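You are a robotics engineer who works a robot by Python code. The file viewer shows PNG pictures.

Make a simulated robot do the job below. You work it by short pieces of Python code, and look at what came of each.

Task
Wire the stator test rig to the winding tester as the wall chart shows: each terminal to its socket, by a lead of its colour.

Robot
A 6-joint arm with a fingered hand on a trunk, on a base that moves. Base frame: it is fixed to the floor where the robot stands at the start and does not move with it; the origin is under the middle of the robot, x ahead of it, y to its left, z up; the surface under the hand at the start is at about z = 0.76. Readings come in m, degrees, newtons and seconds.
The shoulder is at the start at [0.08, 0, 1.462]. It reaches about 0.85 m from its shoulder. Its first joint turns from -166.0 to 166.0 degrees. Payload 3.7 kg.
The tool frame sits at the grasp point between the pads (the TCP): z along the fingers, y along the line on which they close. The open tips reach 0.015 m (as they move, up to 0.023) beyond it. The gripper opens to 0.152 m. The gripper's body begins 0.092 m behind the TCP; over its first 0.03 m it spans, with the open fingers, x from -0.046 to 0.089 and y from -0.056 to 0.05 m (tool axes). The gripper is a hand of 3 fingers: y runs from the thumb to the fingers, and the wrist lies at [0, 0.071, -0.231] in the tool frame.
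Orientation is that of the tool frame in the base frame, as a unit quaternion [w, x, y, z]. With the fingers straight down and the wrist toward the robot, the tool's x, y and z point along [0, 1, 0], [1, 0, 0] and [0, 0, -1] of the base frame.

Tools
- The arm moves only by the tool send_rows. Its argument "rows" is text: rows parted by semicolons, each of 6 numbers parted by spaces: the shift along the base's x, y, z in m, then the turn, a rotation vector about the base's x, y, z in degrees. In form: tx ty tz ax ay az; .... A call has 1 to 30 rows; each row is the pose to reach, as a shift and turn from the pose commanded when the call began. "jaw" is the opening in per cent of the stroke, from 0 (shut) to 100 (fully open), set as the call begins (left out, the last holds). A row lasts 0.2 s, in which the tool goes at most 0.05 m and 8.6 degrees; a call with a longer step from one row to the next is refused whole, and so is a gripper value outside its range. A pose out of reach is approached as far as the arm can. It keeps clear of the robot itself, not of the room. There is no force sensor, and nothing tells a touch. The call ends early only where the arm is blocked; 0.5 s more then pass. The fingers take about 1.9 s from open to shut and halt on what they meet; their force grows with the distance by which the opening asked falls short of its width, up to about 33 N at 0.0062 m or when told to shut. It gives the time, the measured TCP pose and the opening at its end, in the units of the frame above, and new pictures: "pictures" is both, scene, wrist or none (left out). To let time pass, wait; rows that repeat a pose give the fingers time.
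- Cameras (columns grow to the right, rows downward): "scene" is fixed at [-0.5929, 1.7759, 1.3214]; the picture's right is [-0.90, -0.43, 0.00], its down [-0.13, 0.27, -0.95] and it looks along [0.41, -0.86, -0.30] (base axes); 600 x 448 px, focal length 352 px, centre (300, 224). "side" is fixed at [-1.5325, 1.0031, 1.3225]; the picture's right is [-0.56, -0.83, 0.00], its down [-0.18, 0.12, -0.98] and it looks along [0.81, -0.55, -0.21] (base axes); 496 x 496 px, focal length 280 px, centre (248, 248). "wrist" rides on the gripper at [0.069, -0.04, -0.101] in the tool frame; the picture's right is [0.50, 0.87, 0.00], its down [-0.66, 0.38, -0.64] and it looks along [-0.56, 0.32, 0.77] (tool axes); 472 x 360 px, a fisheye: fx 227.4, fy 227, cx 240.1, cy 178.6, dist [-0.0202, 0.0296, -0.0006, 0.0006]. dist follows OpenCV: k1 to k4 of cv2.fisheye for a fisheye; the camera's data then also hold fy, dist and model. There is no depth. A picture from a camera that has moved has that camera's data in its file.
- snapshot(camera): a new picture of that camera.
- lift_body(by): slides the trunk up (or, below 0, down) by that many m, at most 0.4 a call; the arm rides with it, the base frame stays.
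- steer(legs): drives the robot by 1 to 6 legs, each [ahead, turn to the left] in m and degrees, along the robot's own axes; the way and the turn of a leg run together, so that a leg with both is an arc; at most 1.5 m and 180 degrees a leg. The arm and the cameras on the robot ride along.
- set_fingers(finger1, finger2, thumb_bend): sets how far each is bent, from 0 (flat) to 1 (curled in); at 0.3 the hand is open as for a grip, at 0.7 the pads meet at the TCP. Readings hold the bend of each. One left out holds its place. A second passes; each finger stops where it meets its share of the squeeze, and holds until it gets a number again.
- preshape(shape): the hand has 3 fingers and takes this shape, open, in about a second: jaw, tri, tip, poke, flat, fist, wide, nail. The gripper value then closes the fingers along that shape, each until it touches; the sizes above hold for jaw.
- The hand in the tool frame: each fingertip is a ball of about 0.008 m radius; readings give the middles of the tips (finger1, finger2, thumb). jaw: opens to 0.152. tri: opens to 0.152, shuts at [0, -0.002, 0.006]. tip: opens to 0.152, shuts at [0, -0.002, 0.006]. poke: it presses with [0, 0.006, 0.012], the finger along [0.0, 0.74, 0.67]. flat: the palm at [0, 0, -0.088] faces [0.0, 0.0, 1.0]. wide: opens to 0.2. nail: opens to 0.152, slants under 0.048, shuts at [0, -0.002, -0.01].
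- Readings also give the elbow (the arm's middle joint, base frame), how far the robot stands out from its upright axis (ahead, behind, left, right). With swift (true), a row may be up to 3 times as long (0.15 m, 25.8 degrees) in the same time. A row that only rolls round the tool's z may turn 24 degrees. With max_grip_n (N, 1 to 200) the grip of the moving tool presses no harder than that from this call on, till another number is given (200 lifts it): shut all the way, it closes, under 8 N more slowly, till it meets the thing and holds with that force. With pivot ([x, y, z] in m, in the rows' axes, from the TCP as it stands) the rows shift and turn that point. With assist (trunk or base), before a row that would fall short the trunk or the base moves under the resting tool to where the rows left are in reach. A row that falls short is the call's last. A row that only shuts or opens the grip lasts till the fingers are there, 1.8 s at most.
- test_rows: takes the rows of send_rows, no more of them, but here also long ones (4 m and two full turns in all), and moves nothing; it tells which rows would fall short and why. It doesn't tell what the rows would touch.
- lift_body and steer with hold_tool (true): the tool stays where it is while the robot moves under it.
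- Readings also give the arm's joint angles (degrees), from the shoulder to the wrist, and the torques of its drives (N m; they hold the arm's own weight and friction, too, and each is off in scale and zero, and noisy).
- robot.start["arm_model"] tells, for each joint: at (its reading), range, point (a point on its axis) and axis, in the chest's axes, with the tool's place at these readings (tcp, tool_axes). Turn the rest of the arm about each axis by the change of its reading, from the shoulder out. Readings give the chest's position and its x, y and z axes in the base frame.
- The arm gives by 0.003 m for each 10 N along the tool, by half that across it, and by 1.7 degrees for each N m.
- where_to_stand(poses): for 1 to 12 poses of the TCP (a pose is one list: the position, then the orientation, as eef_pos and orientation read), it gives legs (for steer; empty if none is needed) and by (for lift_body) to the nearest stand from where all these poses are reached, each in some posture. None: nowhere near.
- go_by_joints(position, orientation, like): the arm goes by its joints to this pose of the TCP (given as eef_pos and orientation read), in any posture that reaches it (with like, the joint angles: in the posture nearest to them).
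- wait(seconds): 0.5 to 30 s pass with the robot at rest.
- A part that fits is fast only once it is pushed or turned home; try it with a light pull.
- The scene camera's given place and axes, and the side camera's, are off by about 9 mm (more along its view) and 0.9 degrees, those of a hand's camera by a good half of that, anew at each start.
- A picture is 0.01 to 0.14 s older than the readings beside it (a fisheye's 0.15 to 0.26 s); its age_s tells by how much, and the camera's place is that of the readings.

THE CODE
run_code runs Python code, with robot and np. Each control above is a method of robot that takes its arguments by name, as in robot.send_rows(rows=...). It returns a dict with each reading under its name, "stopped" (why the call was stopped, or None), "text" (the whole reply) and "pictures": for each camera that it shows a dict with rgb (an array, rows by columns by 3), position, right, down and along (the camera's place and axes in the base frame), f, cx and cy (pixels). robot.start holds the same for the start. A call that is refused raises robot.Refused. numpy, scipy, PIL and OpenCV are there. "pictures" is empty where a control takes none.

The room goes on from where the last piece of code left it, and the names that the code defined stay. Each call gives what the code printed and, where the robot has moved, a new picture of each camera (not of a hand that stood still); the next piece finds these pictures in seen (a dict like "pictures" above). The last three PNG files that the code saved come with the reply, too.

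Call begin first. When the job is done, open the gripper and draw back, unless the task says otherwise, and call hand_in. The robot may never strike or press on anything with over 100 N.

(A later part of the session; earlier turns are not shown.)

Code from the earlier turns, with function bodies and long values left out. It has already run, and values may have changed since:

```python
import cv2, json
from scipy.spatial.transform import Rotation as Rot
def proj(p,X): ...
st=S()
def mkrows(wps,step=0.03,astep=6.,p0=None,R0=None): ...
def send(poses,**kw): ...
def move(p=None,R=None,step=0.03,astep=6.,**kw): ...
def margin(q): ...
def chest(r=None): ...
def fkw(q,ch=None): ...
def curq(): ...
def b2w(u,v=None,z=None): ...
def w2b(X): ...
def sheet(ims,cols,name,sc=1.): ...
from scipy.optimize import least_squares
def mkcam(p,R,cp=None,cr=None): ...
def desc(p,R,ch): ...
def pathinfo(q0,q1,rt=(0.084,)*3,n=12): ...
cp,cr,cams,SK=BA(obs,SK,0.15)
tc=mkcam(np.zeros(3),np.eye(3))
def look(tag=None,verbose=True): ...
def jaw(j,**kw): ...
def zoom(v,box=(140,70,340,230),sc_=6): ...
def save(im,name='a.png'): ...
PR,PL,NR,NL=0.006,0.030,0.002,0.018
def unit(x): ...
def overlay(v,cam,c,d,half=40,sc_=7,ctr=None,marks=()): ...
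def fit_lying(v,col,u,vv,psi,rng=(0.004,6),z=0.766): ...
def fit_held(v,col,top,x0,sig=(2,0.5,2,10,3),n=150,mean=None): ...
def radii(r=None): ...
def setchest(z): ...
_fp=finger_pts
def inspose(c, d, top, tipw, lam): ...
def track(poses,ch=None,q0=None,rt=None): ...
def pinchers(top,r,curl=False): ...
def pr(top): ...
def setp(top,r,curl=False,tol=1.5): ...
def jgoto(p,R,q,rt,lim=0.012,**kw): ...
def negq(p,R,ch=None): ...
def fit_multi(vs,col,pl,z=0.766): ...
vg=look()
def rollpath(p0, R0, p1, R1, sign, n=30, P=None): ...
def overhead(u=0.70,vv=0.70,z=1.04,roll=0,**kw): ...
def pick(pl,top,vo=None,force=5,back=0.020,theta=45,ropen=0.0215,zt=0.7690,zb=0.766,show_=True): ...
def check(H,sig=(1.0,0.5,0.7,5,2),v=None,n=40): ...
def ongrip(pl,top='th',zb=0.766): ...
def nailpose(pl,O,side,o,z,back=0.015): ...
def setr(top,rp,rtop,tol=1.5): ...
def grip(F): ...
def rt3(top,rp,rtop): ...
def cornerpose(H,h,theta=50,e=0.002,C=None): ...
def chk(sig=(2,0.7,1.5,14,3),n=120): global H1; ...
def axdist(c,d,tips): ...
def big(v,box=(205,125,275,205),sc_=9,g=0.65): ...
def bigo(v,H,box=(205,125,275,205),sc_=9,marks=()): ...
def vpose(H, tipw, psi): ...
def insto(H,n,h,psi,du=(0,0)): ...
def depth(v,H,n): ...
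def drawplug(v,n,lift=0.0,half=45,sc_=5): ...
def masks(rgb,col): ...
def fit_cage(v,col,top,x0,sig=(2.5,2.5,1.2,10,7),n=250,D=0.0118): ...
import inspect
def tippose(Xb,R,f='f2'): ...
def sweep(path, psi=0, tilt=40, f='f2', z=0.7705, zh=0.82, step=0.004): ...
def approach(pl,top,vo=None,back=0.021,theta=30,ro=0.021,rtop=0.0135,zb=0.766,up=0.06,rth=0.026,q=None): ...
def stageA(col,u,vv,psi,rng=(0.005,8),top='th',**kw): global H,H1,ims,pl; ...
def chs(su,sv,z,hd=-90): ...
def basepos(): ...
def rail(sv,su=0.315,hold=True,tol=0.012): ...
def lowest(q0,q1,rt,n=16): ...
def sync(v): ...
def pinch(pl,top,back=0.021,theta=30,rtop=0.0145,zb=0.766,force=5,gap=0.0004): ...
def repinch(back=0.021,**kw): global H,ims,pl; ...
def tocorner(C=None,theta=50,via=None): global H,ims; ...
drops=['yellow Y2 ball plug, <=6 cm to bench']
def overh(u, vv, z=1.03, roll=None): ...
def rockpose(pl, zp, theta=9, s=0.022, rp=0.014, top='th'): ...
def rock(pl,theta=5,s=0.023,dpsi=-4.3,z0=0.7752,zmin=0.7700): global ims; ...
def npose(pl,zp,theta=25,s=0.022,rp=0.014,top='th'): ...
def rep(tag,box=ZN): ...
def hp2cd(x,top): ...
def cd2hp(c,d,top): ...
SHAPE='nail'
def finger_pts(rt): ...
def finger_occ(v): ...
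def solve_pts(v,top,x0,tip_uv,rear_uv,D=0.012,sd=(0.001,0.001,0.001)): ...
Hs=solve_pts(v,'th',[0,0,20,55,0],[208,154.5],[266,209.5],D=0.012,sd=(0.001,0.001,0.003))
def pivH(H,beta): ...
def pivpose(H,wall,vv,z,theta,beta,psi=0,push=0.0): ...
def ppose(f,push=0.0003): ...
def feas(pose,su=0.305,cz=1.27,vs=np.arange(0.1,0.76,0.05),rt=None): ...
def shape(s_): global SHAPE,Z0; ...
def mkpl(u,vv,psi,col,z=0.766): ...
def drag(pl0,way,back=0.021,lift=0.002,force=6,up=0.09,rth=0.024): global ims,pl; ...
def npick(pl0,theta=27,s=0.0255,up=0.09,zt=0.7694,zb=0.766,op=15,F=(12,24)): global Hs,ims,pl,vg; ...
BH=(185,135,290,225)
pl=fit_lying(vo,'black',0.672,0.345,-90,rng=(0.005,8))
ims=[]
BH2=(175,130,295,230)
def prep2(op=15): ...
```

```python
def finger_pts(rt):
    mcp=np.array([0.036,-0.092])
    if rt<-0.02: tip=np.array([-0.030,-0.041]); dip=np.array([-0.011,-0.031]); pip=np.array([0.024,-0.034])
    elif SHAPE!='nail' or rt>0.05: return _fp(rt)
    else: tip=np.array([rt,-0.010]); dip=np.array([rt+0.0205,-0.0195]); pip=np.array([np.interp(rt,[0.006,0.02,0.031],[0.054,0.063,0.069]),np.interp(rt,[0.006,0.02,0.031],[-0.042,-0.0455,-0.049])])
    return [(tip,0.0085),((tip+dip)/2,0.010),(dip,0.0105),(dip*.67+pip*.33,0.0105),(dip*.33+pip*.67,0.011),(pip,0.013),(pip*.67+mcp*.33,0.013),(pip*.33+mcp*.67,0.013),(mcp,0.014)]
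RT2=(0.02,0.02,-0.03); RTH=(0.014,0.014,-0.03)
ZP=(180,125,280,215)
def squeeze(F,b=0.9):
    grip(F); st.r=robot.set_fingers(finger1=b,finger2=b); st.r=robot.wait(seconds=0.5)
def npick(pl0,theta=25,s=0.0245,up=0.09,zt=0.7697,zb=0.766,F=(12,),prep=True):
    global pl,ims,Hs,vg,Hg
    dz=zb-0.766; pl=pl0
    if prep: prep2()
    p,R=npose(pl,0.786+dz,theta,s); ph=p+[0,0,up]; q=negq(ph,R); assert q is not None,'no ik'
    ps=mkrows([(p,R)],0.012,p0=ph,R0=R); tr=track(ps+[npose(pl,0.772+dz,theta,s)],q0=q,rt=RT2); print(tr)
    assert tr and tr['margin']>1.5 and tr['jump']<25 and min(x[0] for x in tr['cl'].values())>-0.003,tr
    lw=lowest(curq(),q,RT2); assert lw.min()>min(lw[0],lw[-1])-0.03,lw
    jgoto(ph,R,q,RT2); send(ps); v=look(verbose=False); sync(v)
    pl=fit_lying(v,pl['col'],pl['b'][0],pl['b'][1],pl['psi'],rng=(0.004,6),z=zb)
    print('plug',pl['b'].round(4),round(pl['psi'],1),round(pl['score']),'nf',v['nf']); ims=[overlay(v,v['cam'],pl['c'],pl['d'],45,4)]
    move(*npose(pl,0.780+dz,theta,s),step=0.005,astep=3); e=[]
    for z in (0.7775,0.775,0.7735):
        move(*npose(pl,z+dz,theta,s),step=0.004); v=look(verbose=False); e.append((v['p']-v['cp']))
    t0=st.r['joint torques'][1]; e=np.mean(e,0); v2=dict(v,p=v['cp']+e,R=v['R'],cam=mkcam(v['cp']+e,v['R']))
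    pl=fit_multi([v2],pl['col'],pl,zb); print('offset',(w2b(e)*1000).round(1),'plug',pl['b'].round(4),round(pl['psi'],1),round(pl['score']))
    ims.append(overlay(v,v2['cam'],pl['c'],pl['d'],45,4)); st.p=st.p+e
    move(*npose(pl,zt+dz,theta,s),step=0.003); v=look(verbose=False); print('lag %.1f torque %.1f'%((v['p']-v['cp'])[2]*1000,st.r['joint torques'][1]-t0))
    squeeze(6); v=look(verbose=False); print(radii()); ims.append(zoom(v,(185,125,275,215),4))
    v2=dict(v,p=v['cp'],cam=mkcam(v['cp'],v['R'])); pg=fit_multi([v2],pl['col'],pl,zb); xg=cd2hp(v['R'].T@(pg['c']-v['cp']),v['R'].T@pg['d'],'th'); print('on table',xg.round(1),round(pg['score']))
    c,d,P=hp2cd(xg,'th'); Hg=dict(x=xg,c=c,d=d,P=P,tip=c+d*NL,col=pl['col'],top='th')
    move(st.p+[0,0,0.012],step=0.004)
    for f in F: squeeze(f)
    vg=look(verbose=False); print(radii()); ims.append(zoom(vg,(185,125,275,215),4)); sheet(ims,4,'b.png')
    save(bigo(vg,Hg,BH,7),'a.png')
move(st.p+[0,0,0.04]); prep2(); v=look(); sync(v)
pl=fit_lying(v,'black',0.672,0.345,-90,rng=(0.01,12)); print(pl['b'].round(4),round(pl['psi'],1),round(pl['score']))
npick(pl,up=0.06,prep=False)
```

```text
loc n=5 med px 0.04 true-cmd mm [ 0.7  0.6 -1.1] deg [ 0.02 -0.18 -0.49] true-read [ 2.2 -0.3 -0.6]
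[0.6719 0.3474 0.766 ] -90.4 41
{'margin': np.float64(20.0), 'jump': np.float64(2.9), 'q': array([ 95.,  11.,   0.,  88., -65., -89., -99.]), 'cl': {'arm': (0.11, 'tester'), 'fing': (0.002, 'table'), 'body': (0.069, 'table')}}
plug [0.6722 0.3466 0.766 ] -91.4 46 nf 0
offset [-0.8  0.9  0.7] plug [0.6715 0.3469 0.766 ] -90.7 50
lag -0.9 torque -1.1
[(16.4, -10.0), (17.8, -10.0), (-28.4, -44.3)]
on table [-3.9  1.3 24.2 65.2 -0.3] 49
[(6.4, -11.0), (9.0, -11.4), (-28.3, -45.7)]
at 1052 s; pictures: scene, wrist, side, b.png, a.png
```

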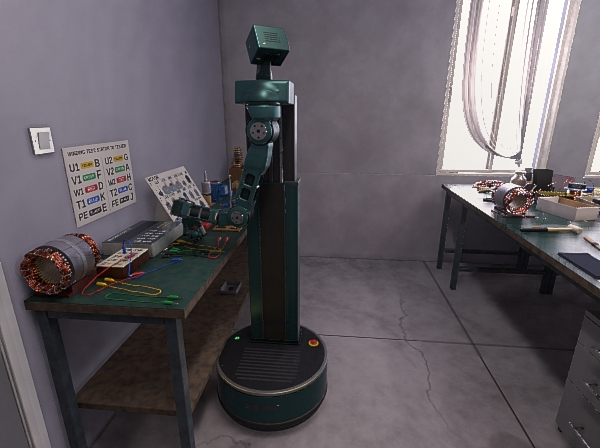

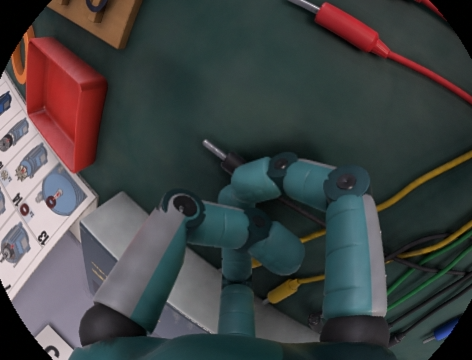

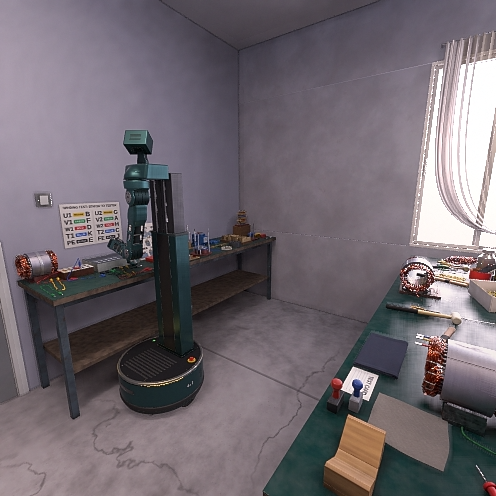

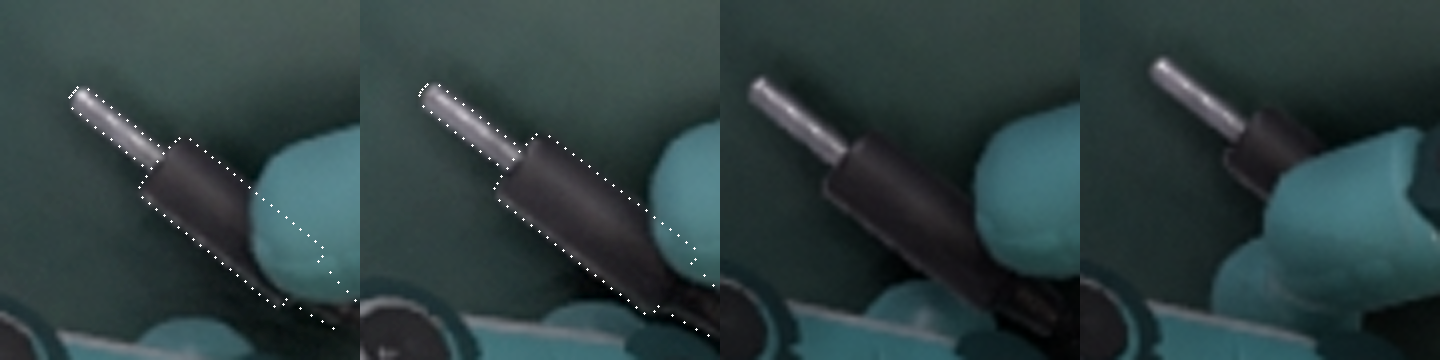

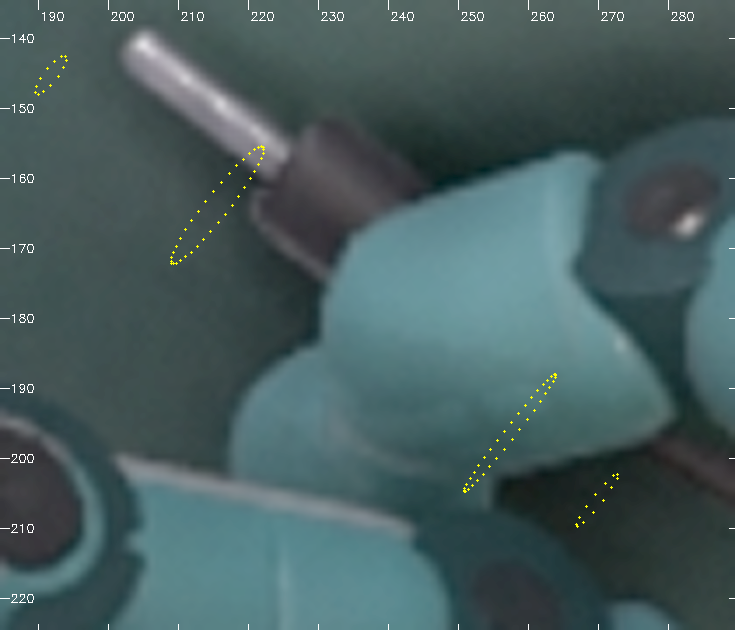

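```python
src=inspect.getsource(npick).replace("squeeze(6); v=look(verbose=False); print(radii());","closeon(); v=look(verbose=False);")
def closeon(F=(8,10,12,14)):
    for i,f in enumerate(F):
        squeeze(f); r_=radii(); m=(r_[0][0]+r_[1][0])/2; print(' close',f,r_[:2])
        if m<14.6: break
        move(st.p+[0,0,0.0003])
import linecache
def redefine(src,name):
    fn='def_'+name+str(len(linecache.cache)); linecache.cache[fn]=(len(src),None,src.splitlines(True),fn); exec(compile(src,fn,'exec'),globals())
redefine(src,'npick')
move(st.p+[0,0,0.04]); prep2()
npick(pl,up=0.04,prep=False,F=())
```

```text
{'margin': np.float64(21.4), 'jump': np.float64(2.9), 'q': array([ 95.,  11.,   0.,  87., -65., -90., -99.]), 'cl': {'arm': (0.109, 'tester'), 'fing': (0.002, 'table'), 'body': (0.069, 'table')}}
plug [0.6707 0.3464 0.766 ] -91.7 43 nf 0
offset [ 0.7  0.6 -1.1] plug [0.6709 0.3467 0.766 ] -91.3 48
lag 0.9 torque 0.0
 close 8 [(14.3, -8.1), (14.5, -8.2)]
on table [-4.   1.3 24.  65.3 -1.5] 43
[(14.3, -8.1), (14.5, -8.2), (-27.3, -45.4)]
at 1071 s; pictures: scene, wrist, side, b.png, a.png
```

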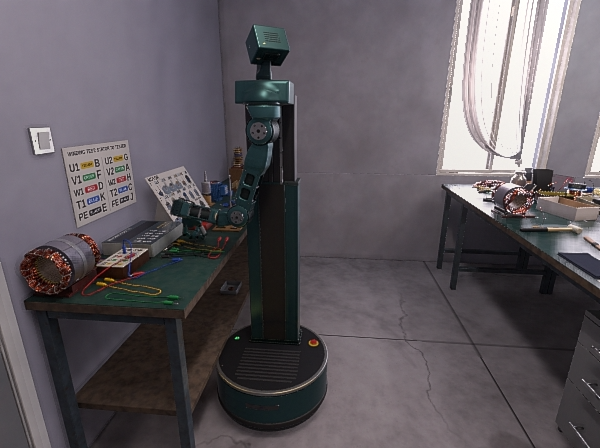

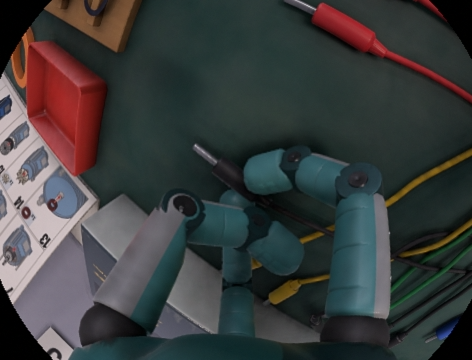

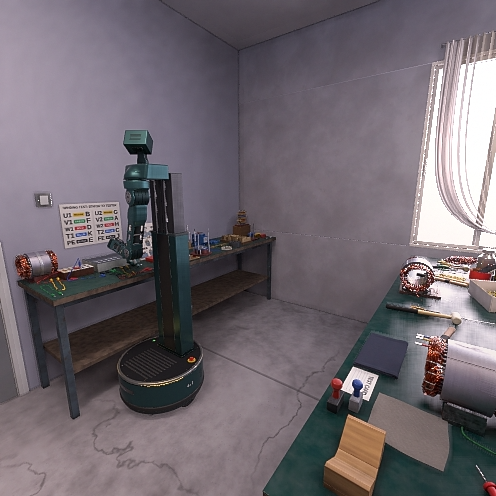

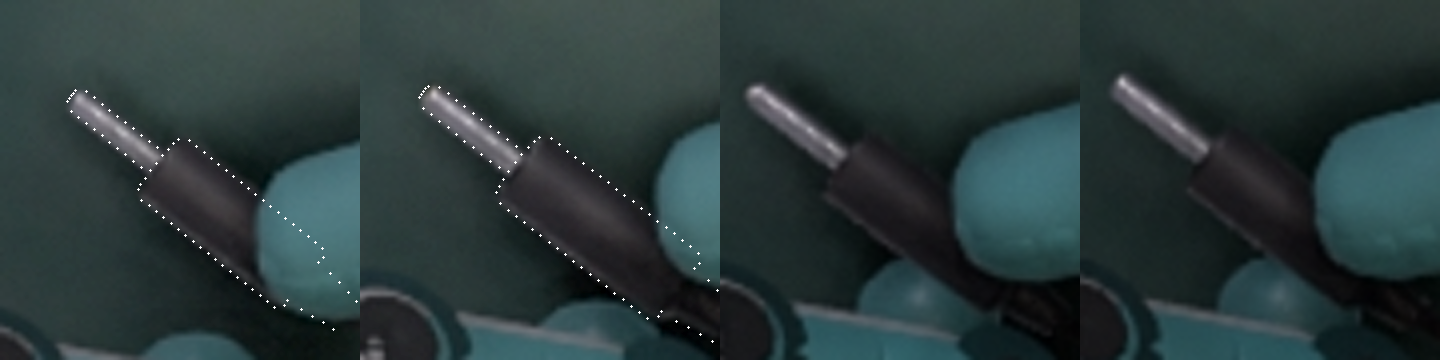

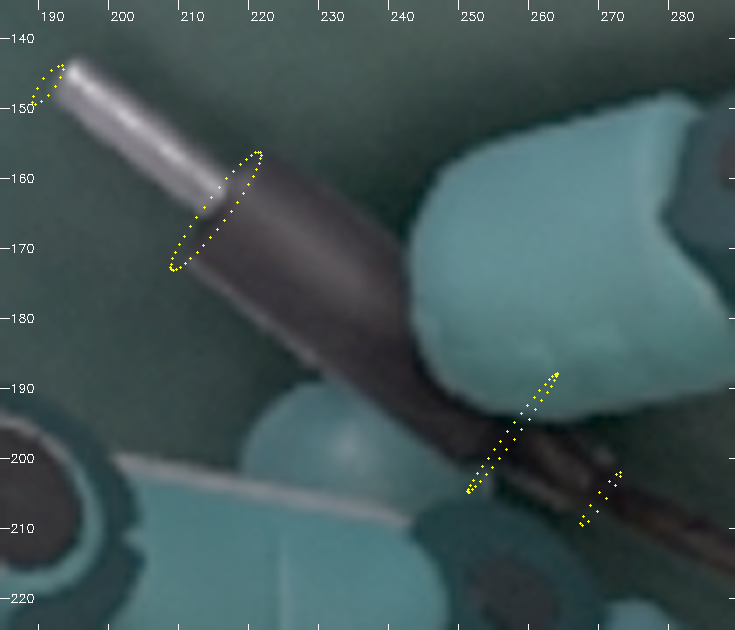

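```python
ims=[]
for F,b in ((12,0.95),(18,0.95),(18,0.95)):
    squeeze(F,b); v=look(verbose=False); H1=fit_held(v,'black','th',Hg['x'],sig=(2,0.8,1.5,6,2),n=60); print(F,radii()[:2],H1['x'].round(1),round(H1['score'])); ims.append(bigo(v,H1,BH,4))
    if np.mean([x[0] for x in radii()[:2]])<11: break
sheet(ims,3,'a.png')
```

```text
12 [(13.3, -6.2), (12.4, -5.1)] [-6.3  1.9 25.8 62.7 -0.6] 39
18 [(12.7, -2.9), (12.8, -4.0)] [-7.9  2.4 27.2 59.5 -0.5] 34
18 [(12.4, -1.8), (12.6, -3.3)] [-8.   2.6 27.4 59.1 -0.7] 31
at 1077 s; pictures: scene, wrist, side, a.png
```

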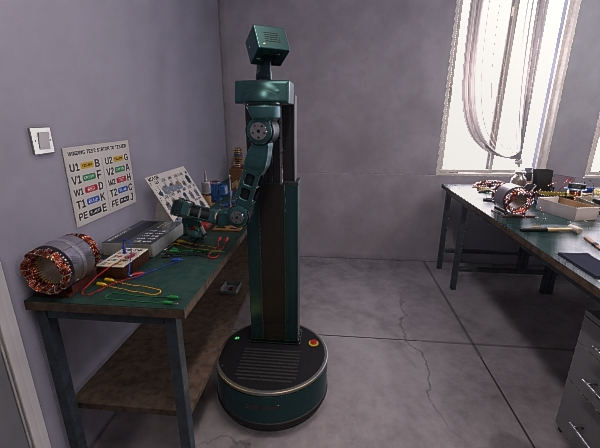

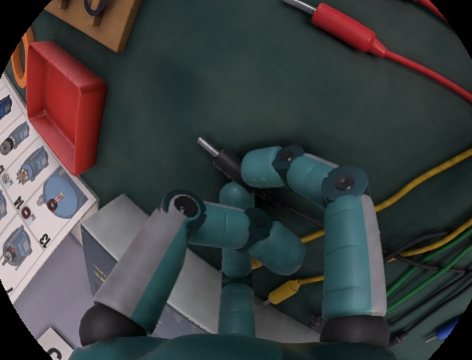

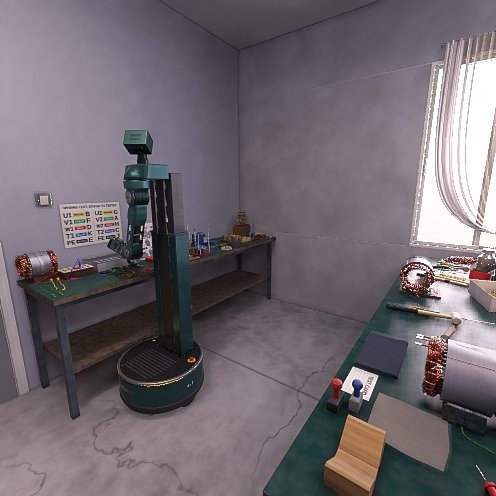

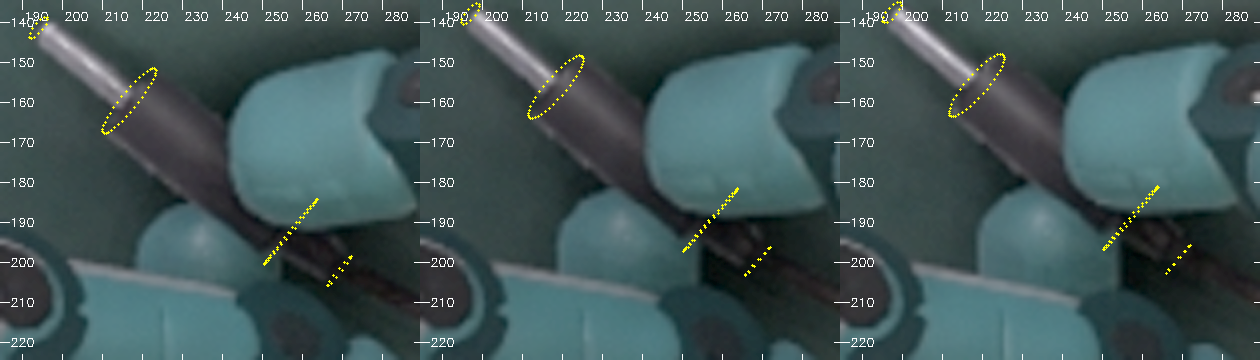

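```python
def fit2(v,H,n=60,sg=1.2):
    m=np.array(H['x']); m[1]=0; m[4]=H.get('g0',m[4])
    H2=fit_held(v,H['col'],'th',m,sig=(3,0.15,2,6,sg*0.4),n=n); H2['g0']=m[4]; print('held',H2['x'].round(1),round(H2['score']),radii()[:2]); return H2
H1['g0']=-0.8; Hs=fit2(v,H1); ims=[bigo(v,Hs,BH,4)]
def pinlow(q0,q1,H,n=16):
    return np.array([w2b(p+R@H['tip']) for p,R in (fkw(np.array(q0)+(np.array(q1)-np.array(q0))*i/n) for i in range(n+1))]).round(3)
move(st.p+b2w(0.01,0.01,0.085),step=0.012); v=look(verbose=False); ims.append(bigo(v,Hs,BH,4)); print(radii())
p,R=insto(Hs,'J',0.035,180); q=negq(p,R); print(curq().round(),q.round(),pathinfo(curq(),q,RTH)); print(pinlow(curq(),q,Hs)[::2]); print(lowest(curq(),q,RTH))
print(track([insto(Hs,'J',h,180) for h in (0.02,0,-0.010)],q0=q,rt=RTH))
sheet(ims,2,'a.png')
```

```text
held [-11.5   0.   29.3  58.4  -0.7] 37 [(12.4, -1.8), (12.6, -3.3)]
[(12.4, -1.8), (12.6, -3.3), (-28.1, -44.2)]
[  93.   15.    0.  102.  -67.  -99. -116.] [ 107.   13.    0.  114.    7. -109.  -15.] {'arm': (0.138, 'table'), 'fing': (0.027, 'tester'), 'body': (0.099, 'table')}
[[0.681 0.335 0.85 ]
 [0.705 0.354 0.829]
 [0.729 0.374 0.818]
 [0.75  0.393 0.814]
 [0.769 0.411 0.817]
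 [0.784 0.426 0.824]
 [0.795 0.439 0.834]
 [0.801 0.451 0.844]
 [0.804 0.461 0.855]]
[0.858 0.849 0.842 0.837 0.834 0.833 0.835 0.838 0.842 0.847 0.854 0.857
 0.86  0.864 0.868 0.872 0.876]
{'margin': np.float64(9.1), 'jump': np.float64(4.2), 'q': array([ 107.,   10.,    0.,  107.,    6., -100.,  -16.]), 'cl': {'arm': (0.139, 'table'), 'fing': (0.018, 'tester'), 'body': (0.075, 'tester')}}
at 1080 s; pictures: scene, wrist, side, a.png
```

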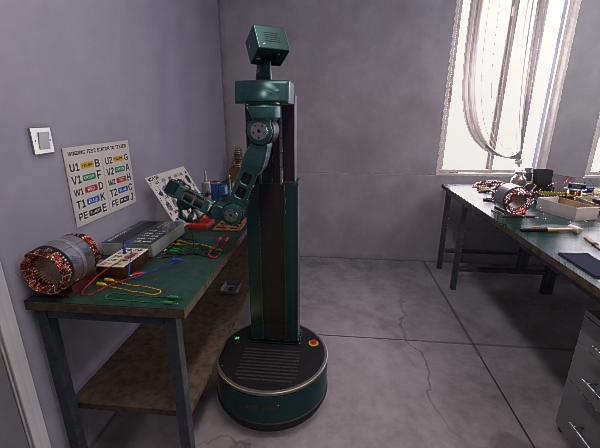

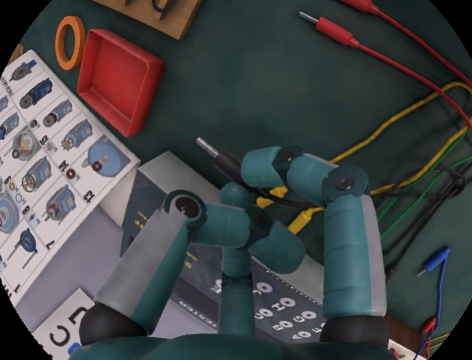

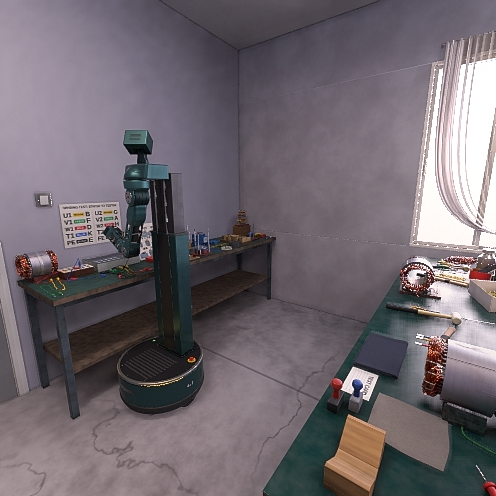

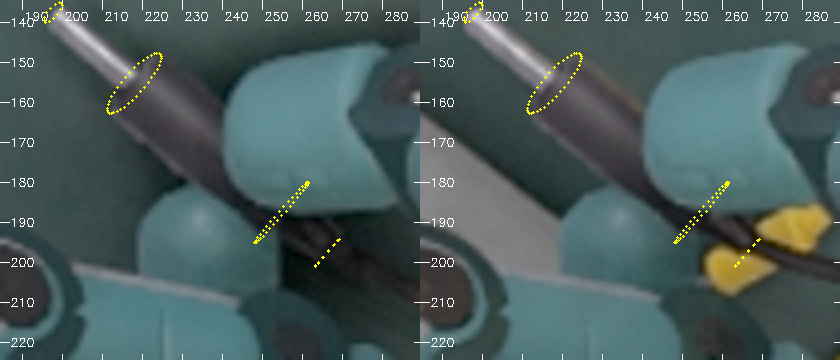

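```python
def tolean(n,psi=180,h0=0.07,h1=0.02,zmin=0.845):
    p,R=insto(Hs,n,h0,psi); q=negq(p,R); assert q is not None and margin(q)>2,desc(p,R,chest())
    pp=pinlow(curq(),q,Hs); near=pp[pp[:,0]>0.755]; print('q',q.round(),'pin low',pp[:,2].min(),near[:,2].min())
    assert near[:,2].min()>zmin and pp[:,2].min()>0.80
    dn=mkrows([insto(Hs,n,h1,psi)],0.012,p0=p,R0=R); tr=track(dn+[insto(Hs,n,-0.01,psi)],q0=q,rt=RTH); print(tr); assert tr and tr['margin']>2
    jgoto(p,R,q,RTH,step=0.015,astep=5.); send(dn)
setchest(1.33); move(st.p+[0,0,0.02]); tolean('J')
v=look(); print(radii()); save(np.hstack([bigo(v,Hs,(150,90,290,230),5,marks=[proj(v['cam'],SK['J'])]),cv2.resize(v['rgb'],(918,700))[:,100:800]]))
```

```text
q [ 106.   11.    0.  111.    6. -104.  -15.] pin low 0.837 0.841
Traceback (most recent call last):
  File "code129", line 7, in <module>
    setchest(1.33); move(st.p+[0,0,0.02]); tolean('J')
                                           ~~~~~~^^^^^
  File "code129", line 4, in tolean
    assert near[:,2].min()>zmin and pp[:,2].min()>0.80
           ^^^^^^^^^^^^^^^^^^^^^^^^^^^^^^^^^^^^^^^^^^^
AssertionError
at 1082 s; pictures: scene, wrist, side
```

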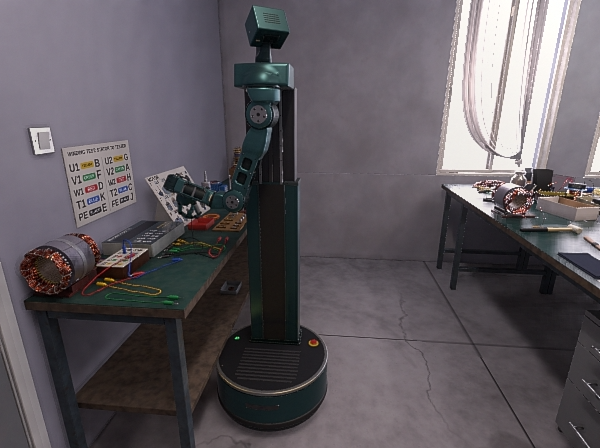

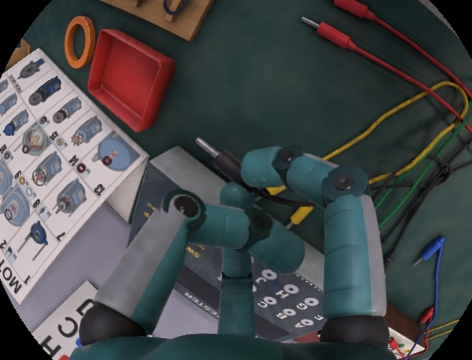

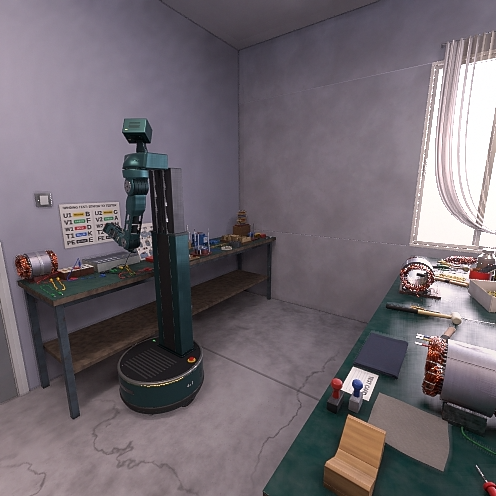

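```python
def carrypath(H,p1,R1,q1,via=(),n=None):
    q0=curq(); P=[st.p+st.R@H['tip']]+[b2w(np.array(x,float)) for x in via]+[p1+R1@H['tip']]
    L=np.r_[0,np.cumsum([np.linalg.norm(b-a) for a,b in zip(P,P[1:])])+1e-9]
    for n in range(8,200,2):
        ps=[]
        for f in np.arange(0,n+1)/n:
            R=R1 if f==1 else st.R if f==0 else fkw(q0+(q1-q0)*f)[1]; X=np.array([np.interp(f*L[-1],L,np.array(P)[:,k]) for k in range(3)]); ps.append((X-R@H['tip'],R))
        if all(np.linalg.norm(b[0]-a[0])<0.016 and np.degrees(Rot.from_matrix(b[1]@a[1].T).magnitude())<5.5 for a,b in zip(ps,ps[1:])): break
    return ps[1:]
def tolean(n,psi=180,h0=0.05,h1=0.02,via=()):
    p,R=insto(Hs,n,h0,psi); q=negq(p,R); assert q is not None and margin(q)>2,desc(p,R,chest())
    ps=carrypath(Hs,p,R,q,via)+mkrows([insto(Hs,n,h1,psi)],0.012,p0=p,R0=R)
    tr=track(ps+[insto(Hs,n,-0.008,psi)],rt=RTH); print(len(ps),tr); assert tr and tr['margin']>2 and tr['jump']<20 and min(x[0] for x in tr['cl'].values())>0.002
    send(ps)
tolean('J')
v=look(); print(radii()); save(np.hstack([bigo(v,Hs,(150,90,290,230),5,marks=[proj(v['cam'],SK['J'])]),cv2.resize(v['rgb'],(918,700))[:,100:800]]))
```

```text
25 {'margin': np.float64(9.6), 'jump': np.float64(5.9), 'q': array([106.,   7.,   0.,  98.,   6., -88., -17.]), 'cl': {'arm': (0.192, 'table'), 'fing': (0.02, 'tester'), 'body': (0.077, 'tester')}}
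loc n=13 med px 0.05 true-cmd mm [-0.3 -0.6  0.4] deg [-0.16 -0.08  0.32] true-read [ 1.6 -0.7  0.1]
[(12.4, -1.8), (12.6, -3.3), (-27.7, -45.7)]
at 1089 s; pictures: scene, wrist, side, a.png
```

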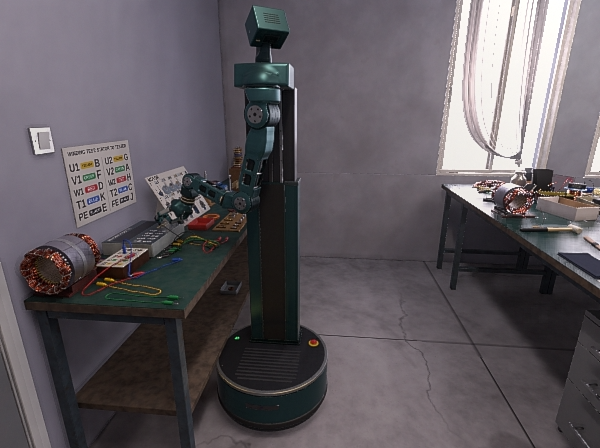

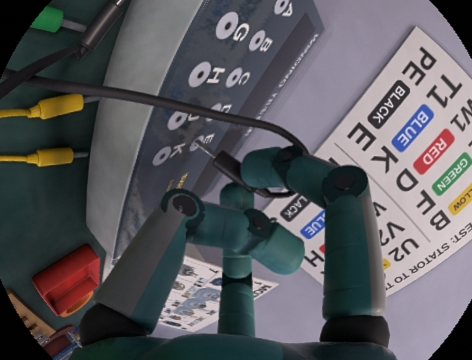

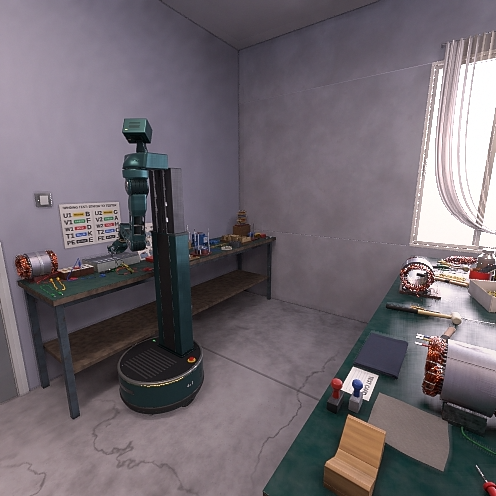

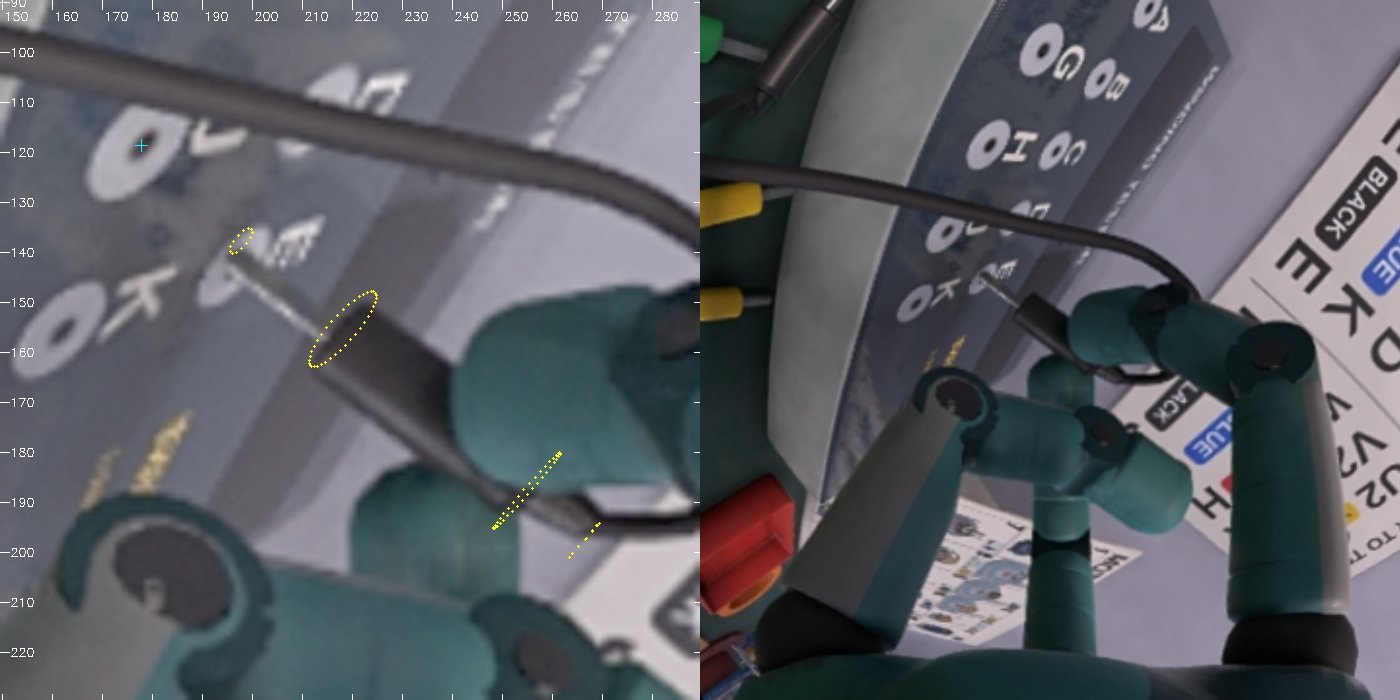

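```python
sync(v)
def solve2(v,H,tip_uv,face_uv=None,sg=1.5):
    m=np.array(H['x']); g0=H.get('g0',0)
    def res(x):
        c,d,P=hp2cd(x,'th'); r=list((proj(tc,c+d*NL)-tip_uv)/0.4)
        if face_uv is not None: r+=list((proj(tc,c)-face_uv)/0.7)
        return np.r_[r,(x[0]-m[0])/1.0,x[1]/0.5,(x[2]-m[2])/2,(x[3]-m[3])/5,(x[4]-g0)/sg]
    o=least_squares(res,m); c,d,P=hp2cd(o.x,'th'); print('held',o.x.round(1)); return dict(x=o.x,c=c,d=d,P=P,tip=c+d*NL,top='th',col=H['col'],g0=g0)
Hs=solve2(v,Hs,[195.5,140.5],[217,156.5])
move(*insto(Hs,'J',0.004,180),step=0.005,astep=2); v=look(); sync(v)
BI=(172,112,232,172)
def sockim(v,n,H,sc_=10):
    im=big(v,BI,sc_,0.8); a=np.linspace(0,2*np.pi,24)
    f=lambda uv:tuple(int(round(t)) for t in (np.array(uv)-BI[:2]+0.5)*sc_-0.5)
    for uv in proj(v['cam'],SK[n]+0.002*np.c_[np.cos(a),np.sin(a),0*a]): cv2.circle(im,f(uv),1,(0,255,255),-1)
    c,d=H['c'],H['d']; n_=unit(np.cross(d,[1,0,0.])); m=np.cross(d,n_)
    for s_,r_ in((NL,NR),(0,PR)):
        for uv in proj(tc,c+d*s_+r_*(np.outer(np.cos(a),n_)+np.outer(np.sin(a),m))[::2]): cv2.circle(im,f(uv),1,(255,255,0),-1)
    return im
save(np.hstack([big(v,BI,10,0.8),sockim(v,'J',Hs)]))
```

```text
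held [-11.6  -0.   28.6  60.8  -2.4]
loc n=13 med px 0.06 true-cmd mm [ 0.4 -0.2  0.3] deg [-0.29  0.1  -0.35] true-read [-0.3 -1.3  0.1]
at 1090 s; pictures: scene, wrist, side, a.png
```

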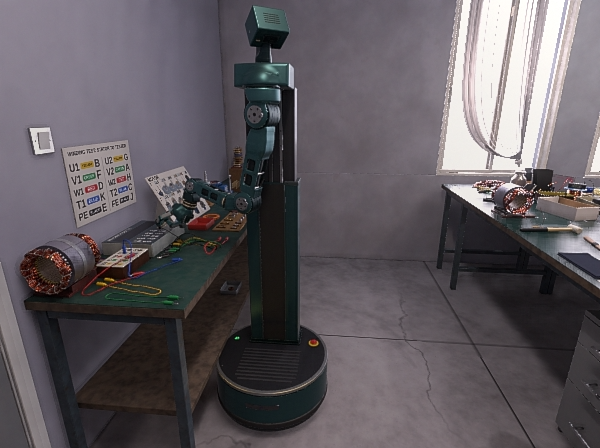

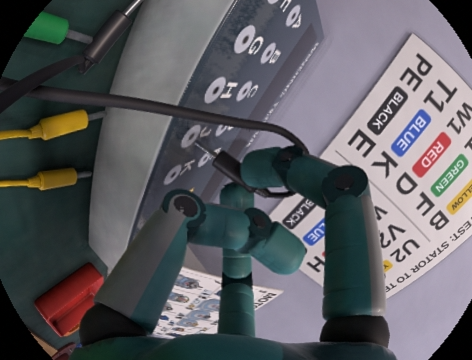

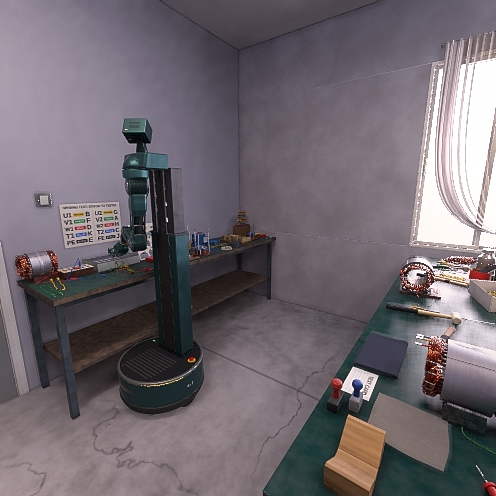

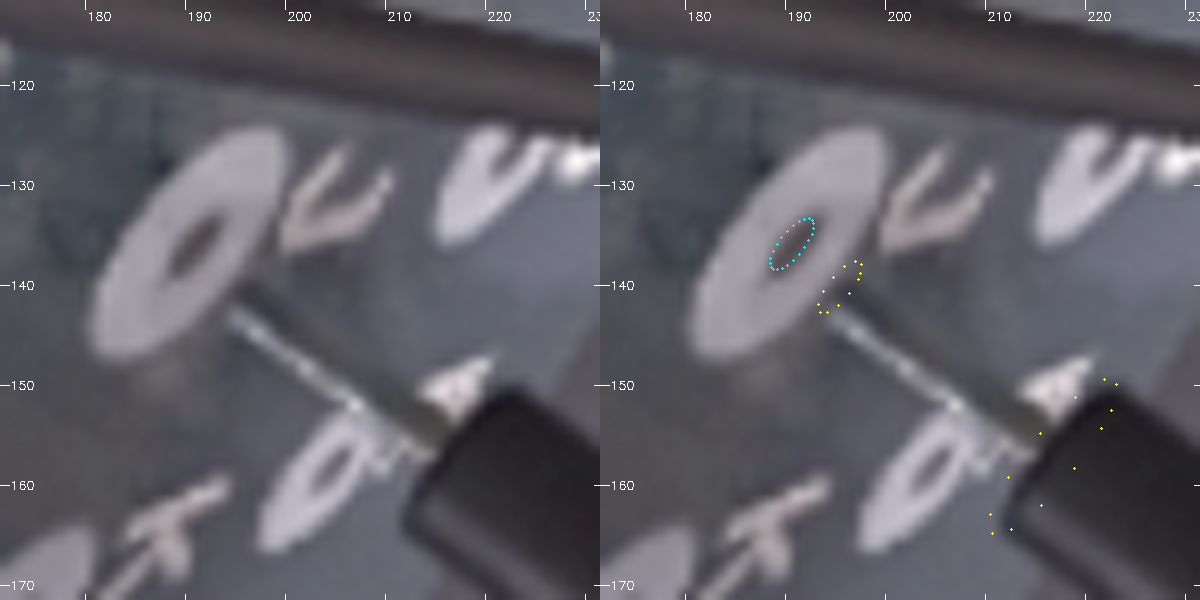

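```python
ims=[]
for h in (0.001,0,-0.001,-0.002,-0.003,-0.004):
    move(*insto(Hs,'J',h,180),step=0.002); v=look(verbose=False); e=w2b(v['p']-v['cp'])*1000; print(h,e.round(1),v['nf'],st.r['joint torques'][1],radii()[:2]); ims.append(sockim(v,'J',Hs,7))
    if e[2]>1.5: break
sheet(ims,3,'a.png')
```

```text
0.001 [-0.4 -0.2 -0.1] 10 7.84 [(12.4, -1.8), (12.6, -3.3)]
0 [-0.5 -0.1 -0.3] 10 7.93 [(12.4, -1.8), (12.6, -3.3)]
-0.001 [-0.5 -0.1  0.7] 10 8.83 [(12.4, -1.8), (12.6, -3.3)]
-0.002 [-0.4 -0.1  0.8] 9 7.72 [(12.4, -1.8), (12.6, -3.3)]
-0.003 [-0.6  0.7  0.1] 8 8.62 [(12.4, -1.8), (12.6, -3.3)]
-0.004 [-0.3  0.   0.3] 7 9.07 [(12.4, -1.8), (12.6, -3.3)]
at 1097 s; pictures: scene, wrist, side, a.png
```

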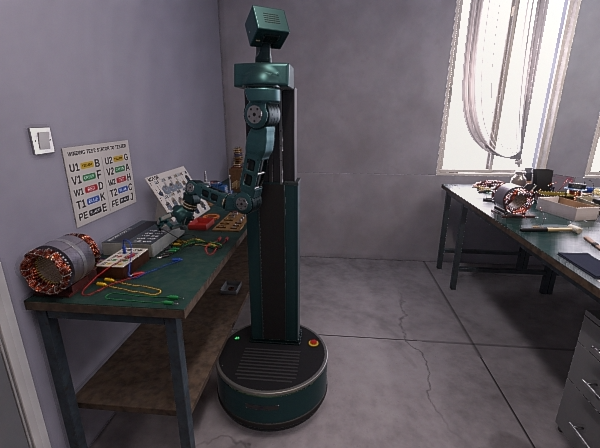

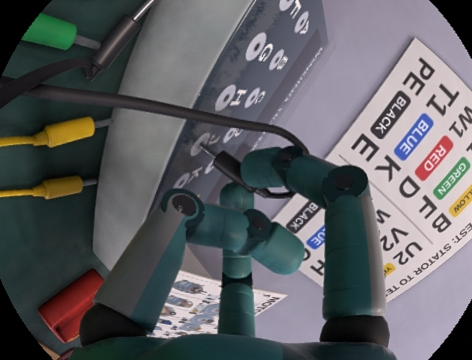

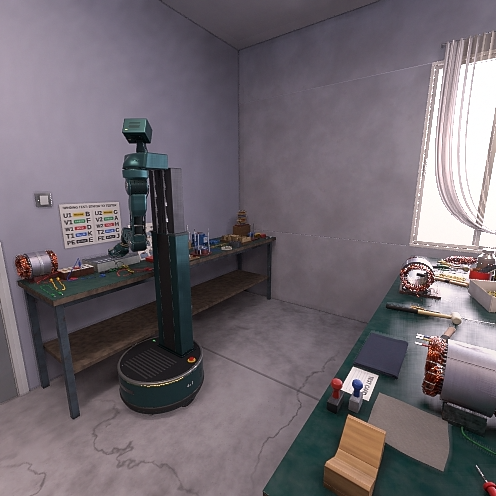

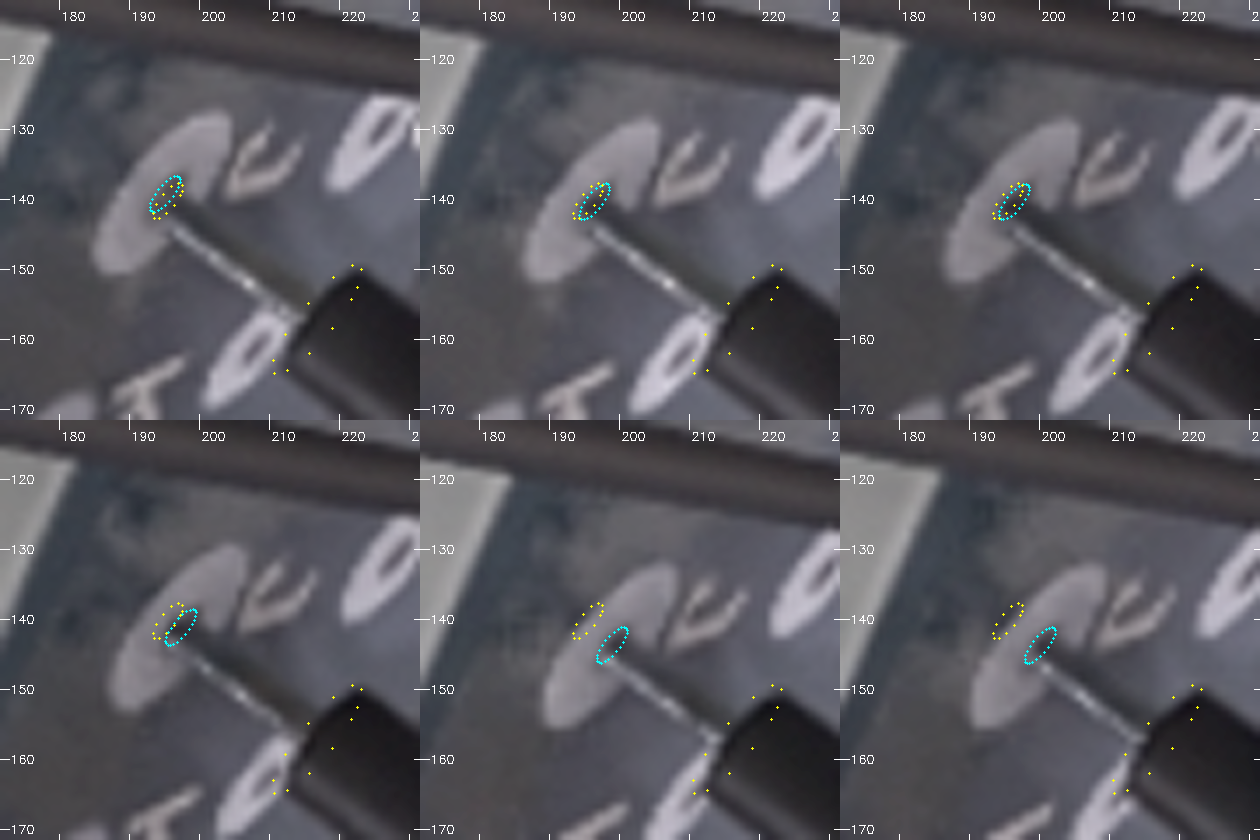

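```python
ims=[]; BI=(185,122,255,192)
print(track([insto(Hs,'J',-0.022,180)],rt=RTH))
for h in (-0.008,-0.012,-0.015,-0.018,-0.020,-0.022):
    move(*insto(Hs,'J',h,180),step=0.002); v=look(verbose=False); e=w2b(v['p']-v['cp'])*1000; print(h,e.round(1),v['nf'],st.r['joint torques'][1:4],radii()[:2]); ims.append(sockim(v,'J',Hs,6))
    if e[2]>4.5: break
sheet(ims,3,'a.png')
```

```text
{'margin': np.float64(32.3), 'jump': np.float64(3.8), 'q': array([109.,   7.,   0.,  94.,  10., -83., -23.]), 'cl': {'arm': (0.185, 'tester'), 'fing': (0.01, 'tester'), 'body': (0.065, 'tester')}}
-0.008 [-0.4  0.5  1.7] 5 [6.75, -0.14, 4.26] [(12.4, -1.8), (12.6, -3.3)]
-0.012 [-0.4  0.1  1.5] 3 [7.22, -0.54, 4.47] [(12.4, -1.8), (12.6, -3.3)]
-0.015 [-0.9 -0.3  2.4] 2 [6.05, -1.1, 3.69] [(12.4, -1.8), (12.6, -3.3)]
-0.018 [-0.9  0.6  4.1] 1 [4.88, -0.8, 2.65] [(12.4, -1.8), (12.6, -3.3)]
-0.02 [-0.8  0.7  4.2] 0 [4.47, -0.87, 2.01] [(12.4, -1.8), (12.6, -3.3)]
-0.022 [-0.9  0.3  4.5] 0 [4.23, -0.42, 2.27] [(12.4, -1.8), (12.6, -3.3)]
at 1104 s; pictures: scene, wrist, side, a.png
```

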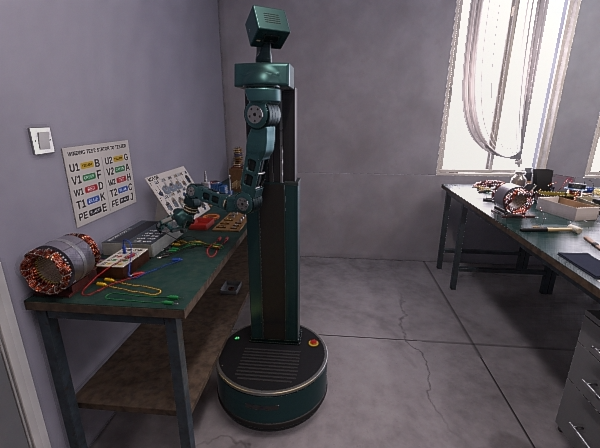

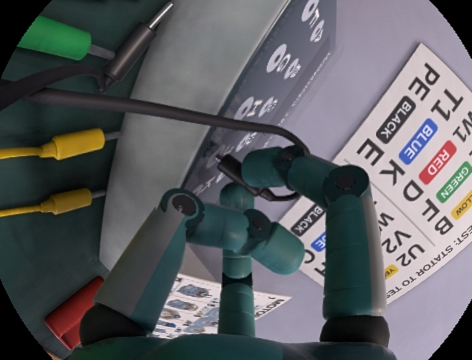

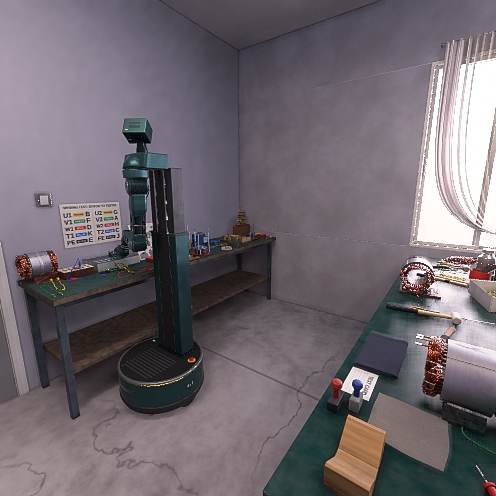

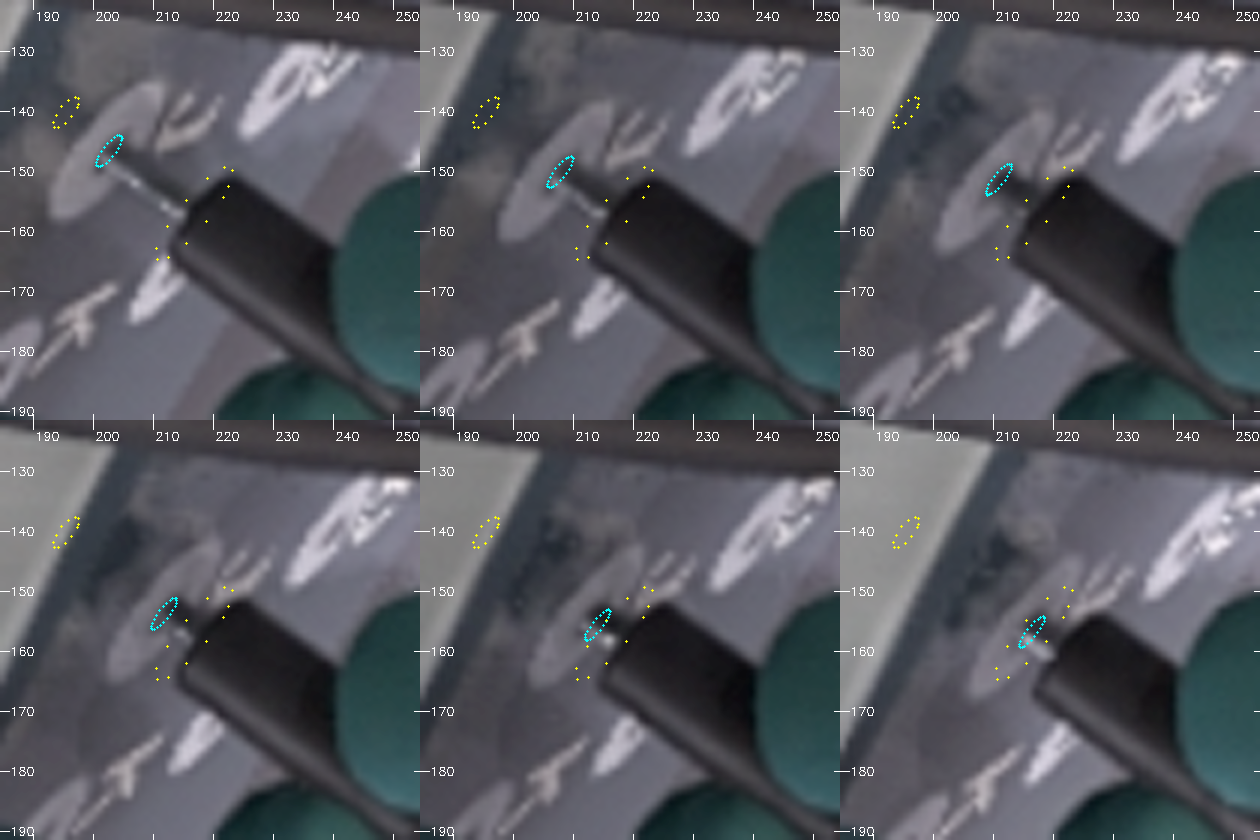

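```python
ims=[]
squeeze(26,0.95); v=look(verbose=False); print(radii()[:2],(w2b(v['p']-v['cp'])*1000).round(1)); ims.append(sockim(v,'J',Hs,6))
for h in (-0.024,-0.026,-0.028):
    move(*insto(Hs,'J',h,180),step=0.002); v=look(verbose=False); e=w2b(v['p']-v['cp'])*1000; print(h,e.round(1),v['nf'],st.r['joint torques'][1:4],radii()[:2]); ims.append(sockim(v,'J',Hs,6))
    if e[2]>8: break
sheet(ims,4,'a.png',0.85)
```

```text
[(11.7, -1.0), (12.6, -3.3)] [-1.1  0.3  4.6]
-0.024 [-0.9  0.   6.5] 0 [4.01, -0.27, 0.94] [(11.7, -1.0), (12.1, -2.8)]
-0.026 [-0.8 -0.6  6.8] 0 [3.24, -0.99, 1.05] [(12.4, -1.6), (12.1, -2.8)]
-0.028 [-1.5  1.1  5.2] 0 [3.55, -0.36, 0.69] [(12.2, -1.0), (12.1, -2.8)]
at 1109 s; pictures: scene, wrist, side, a.png
```

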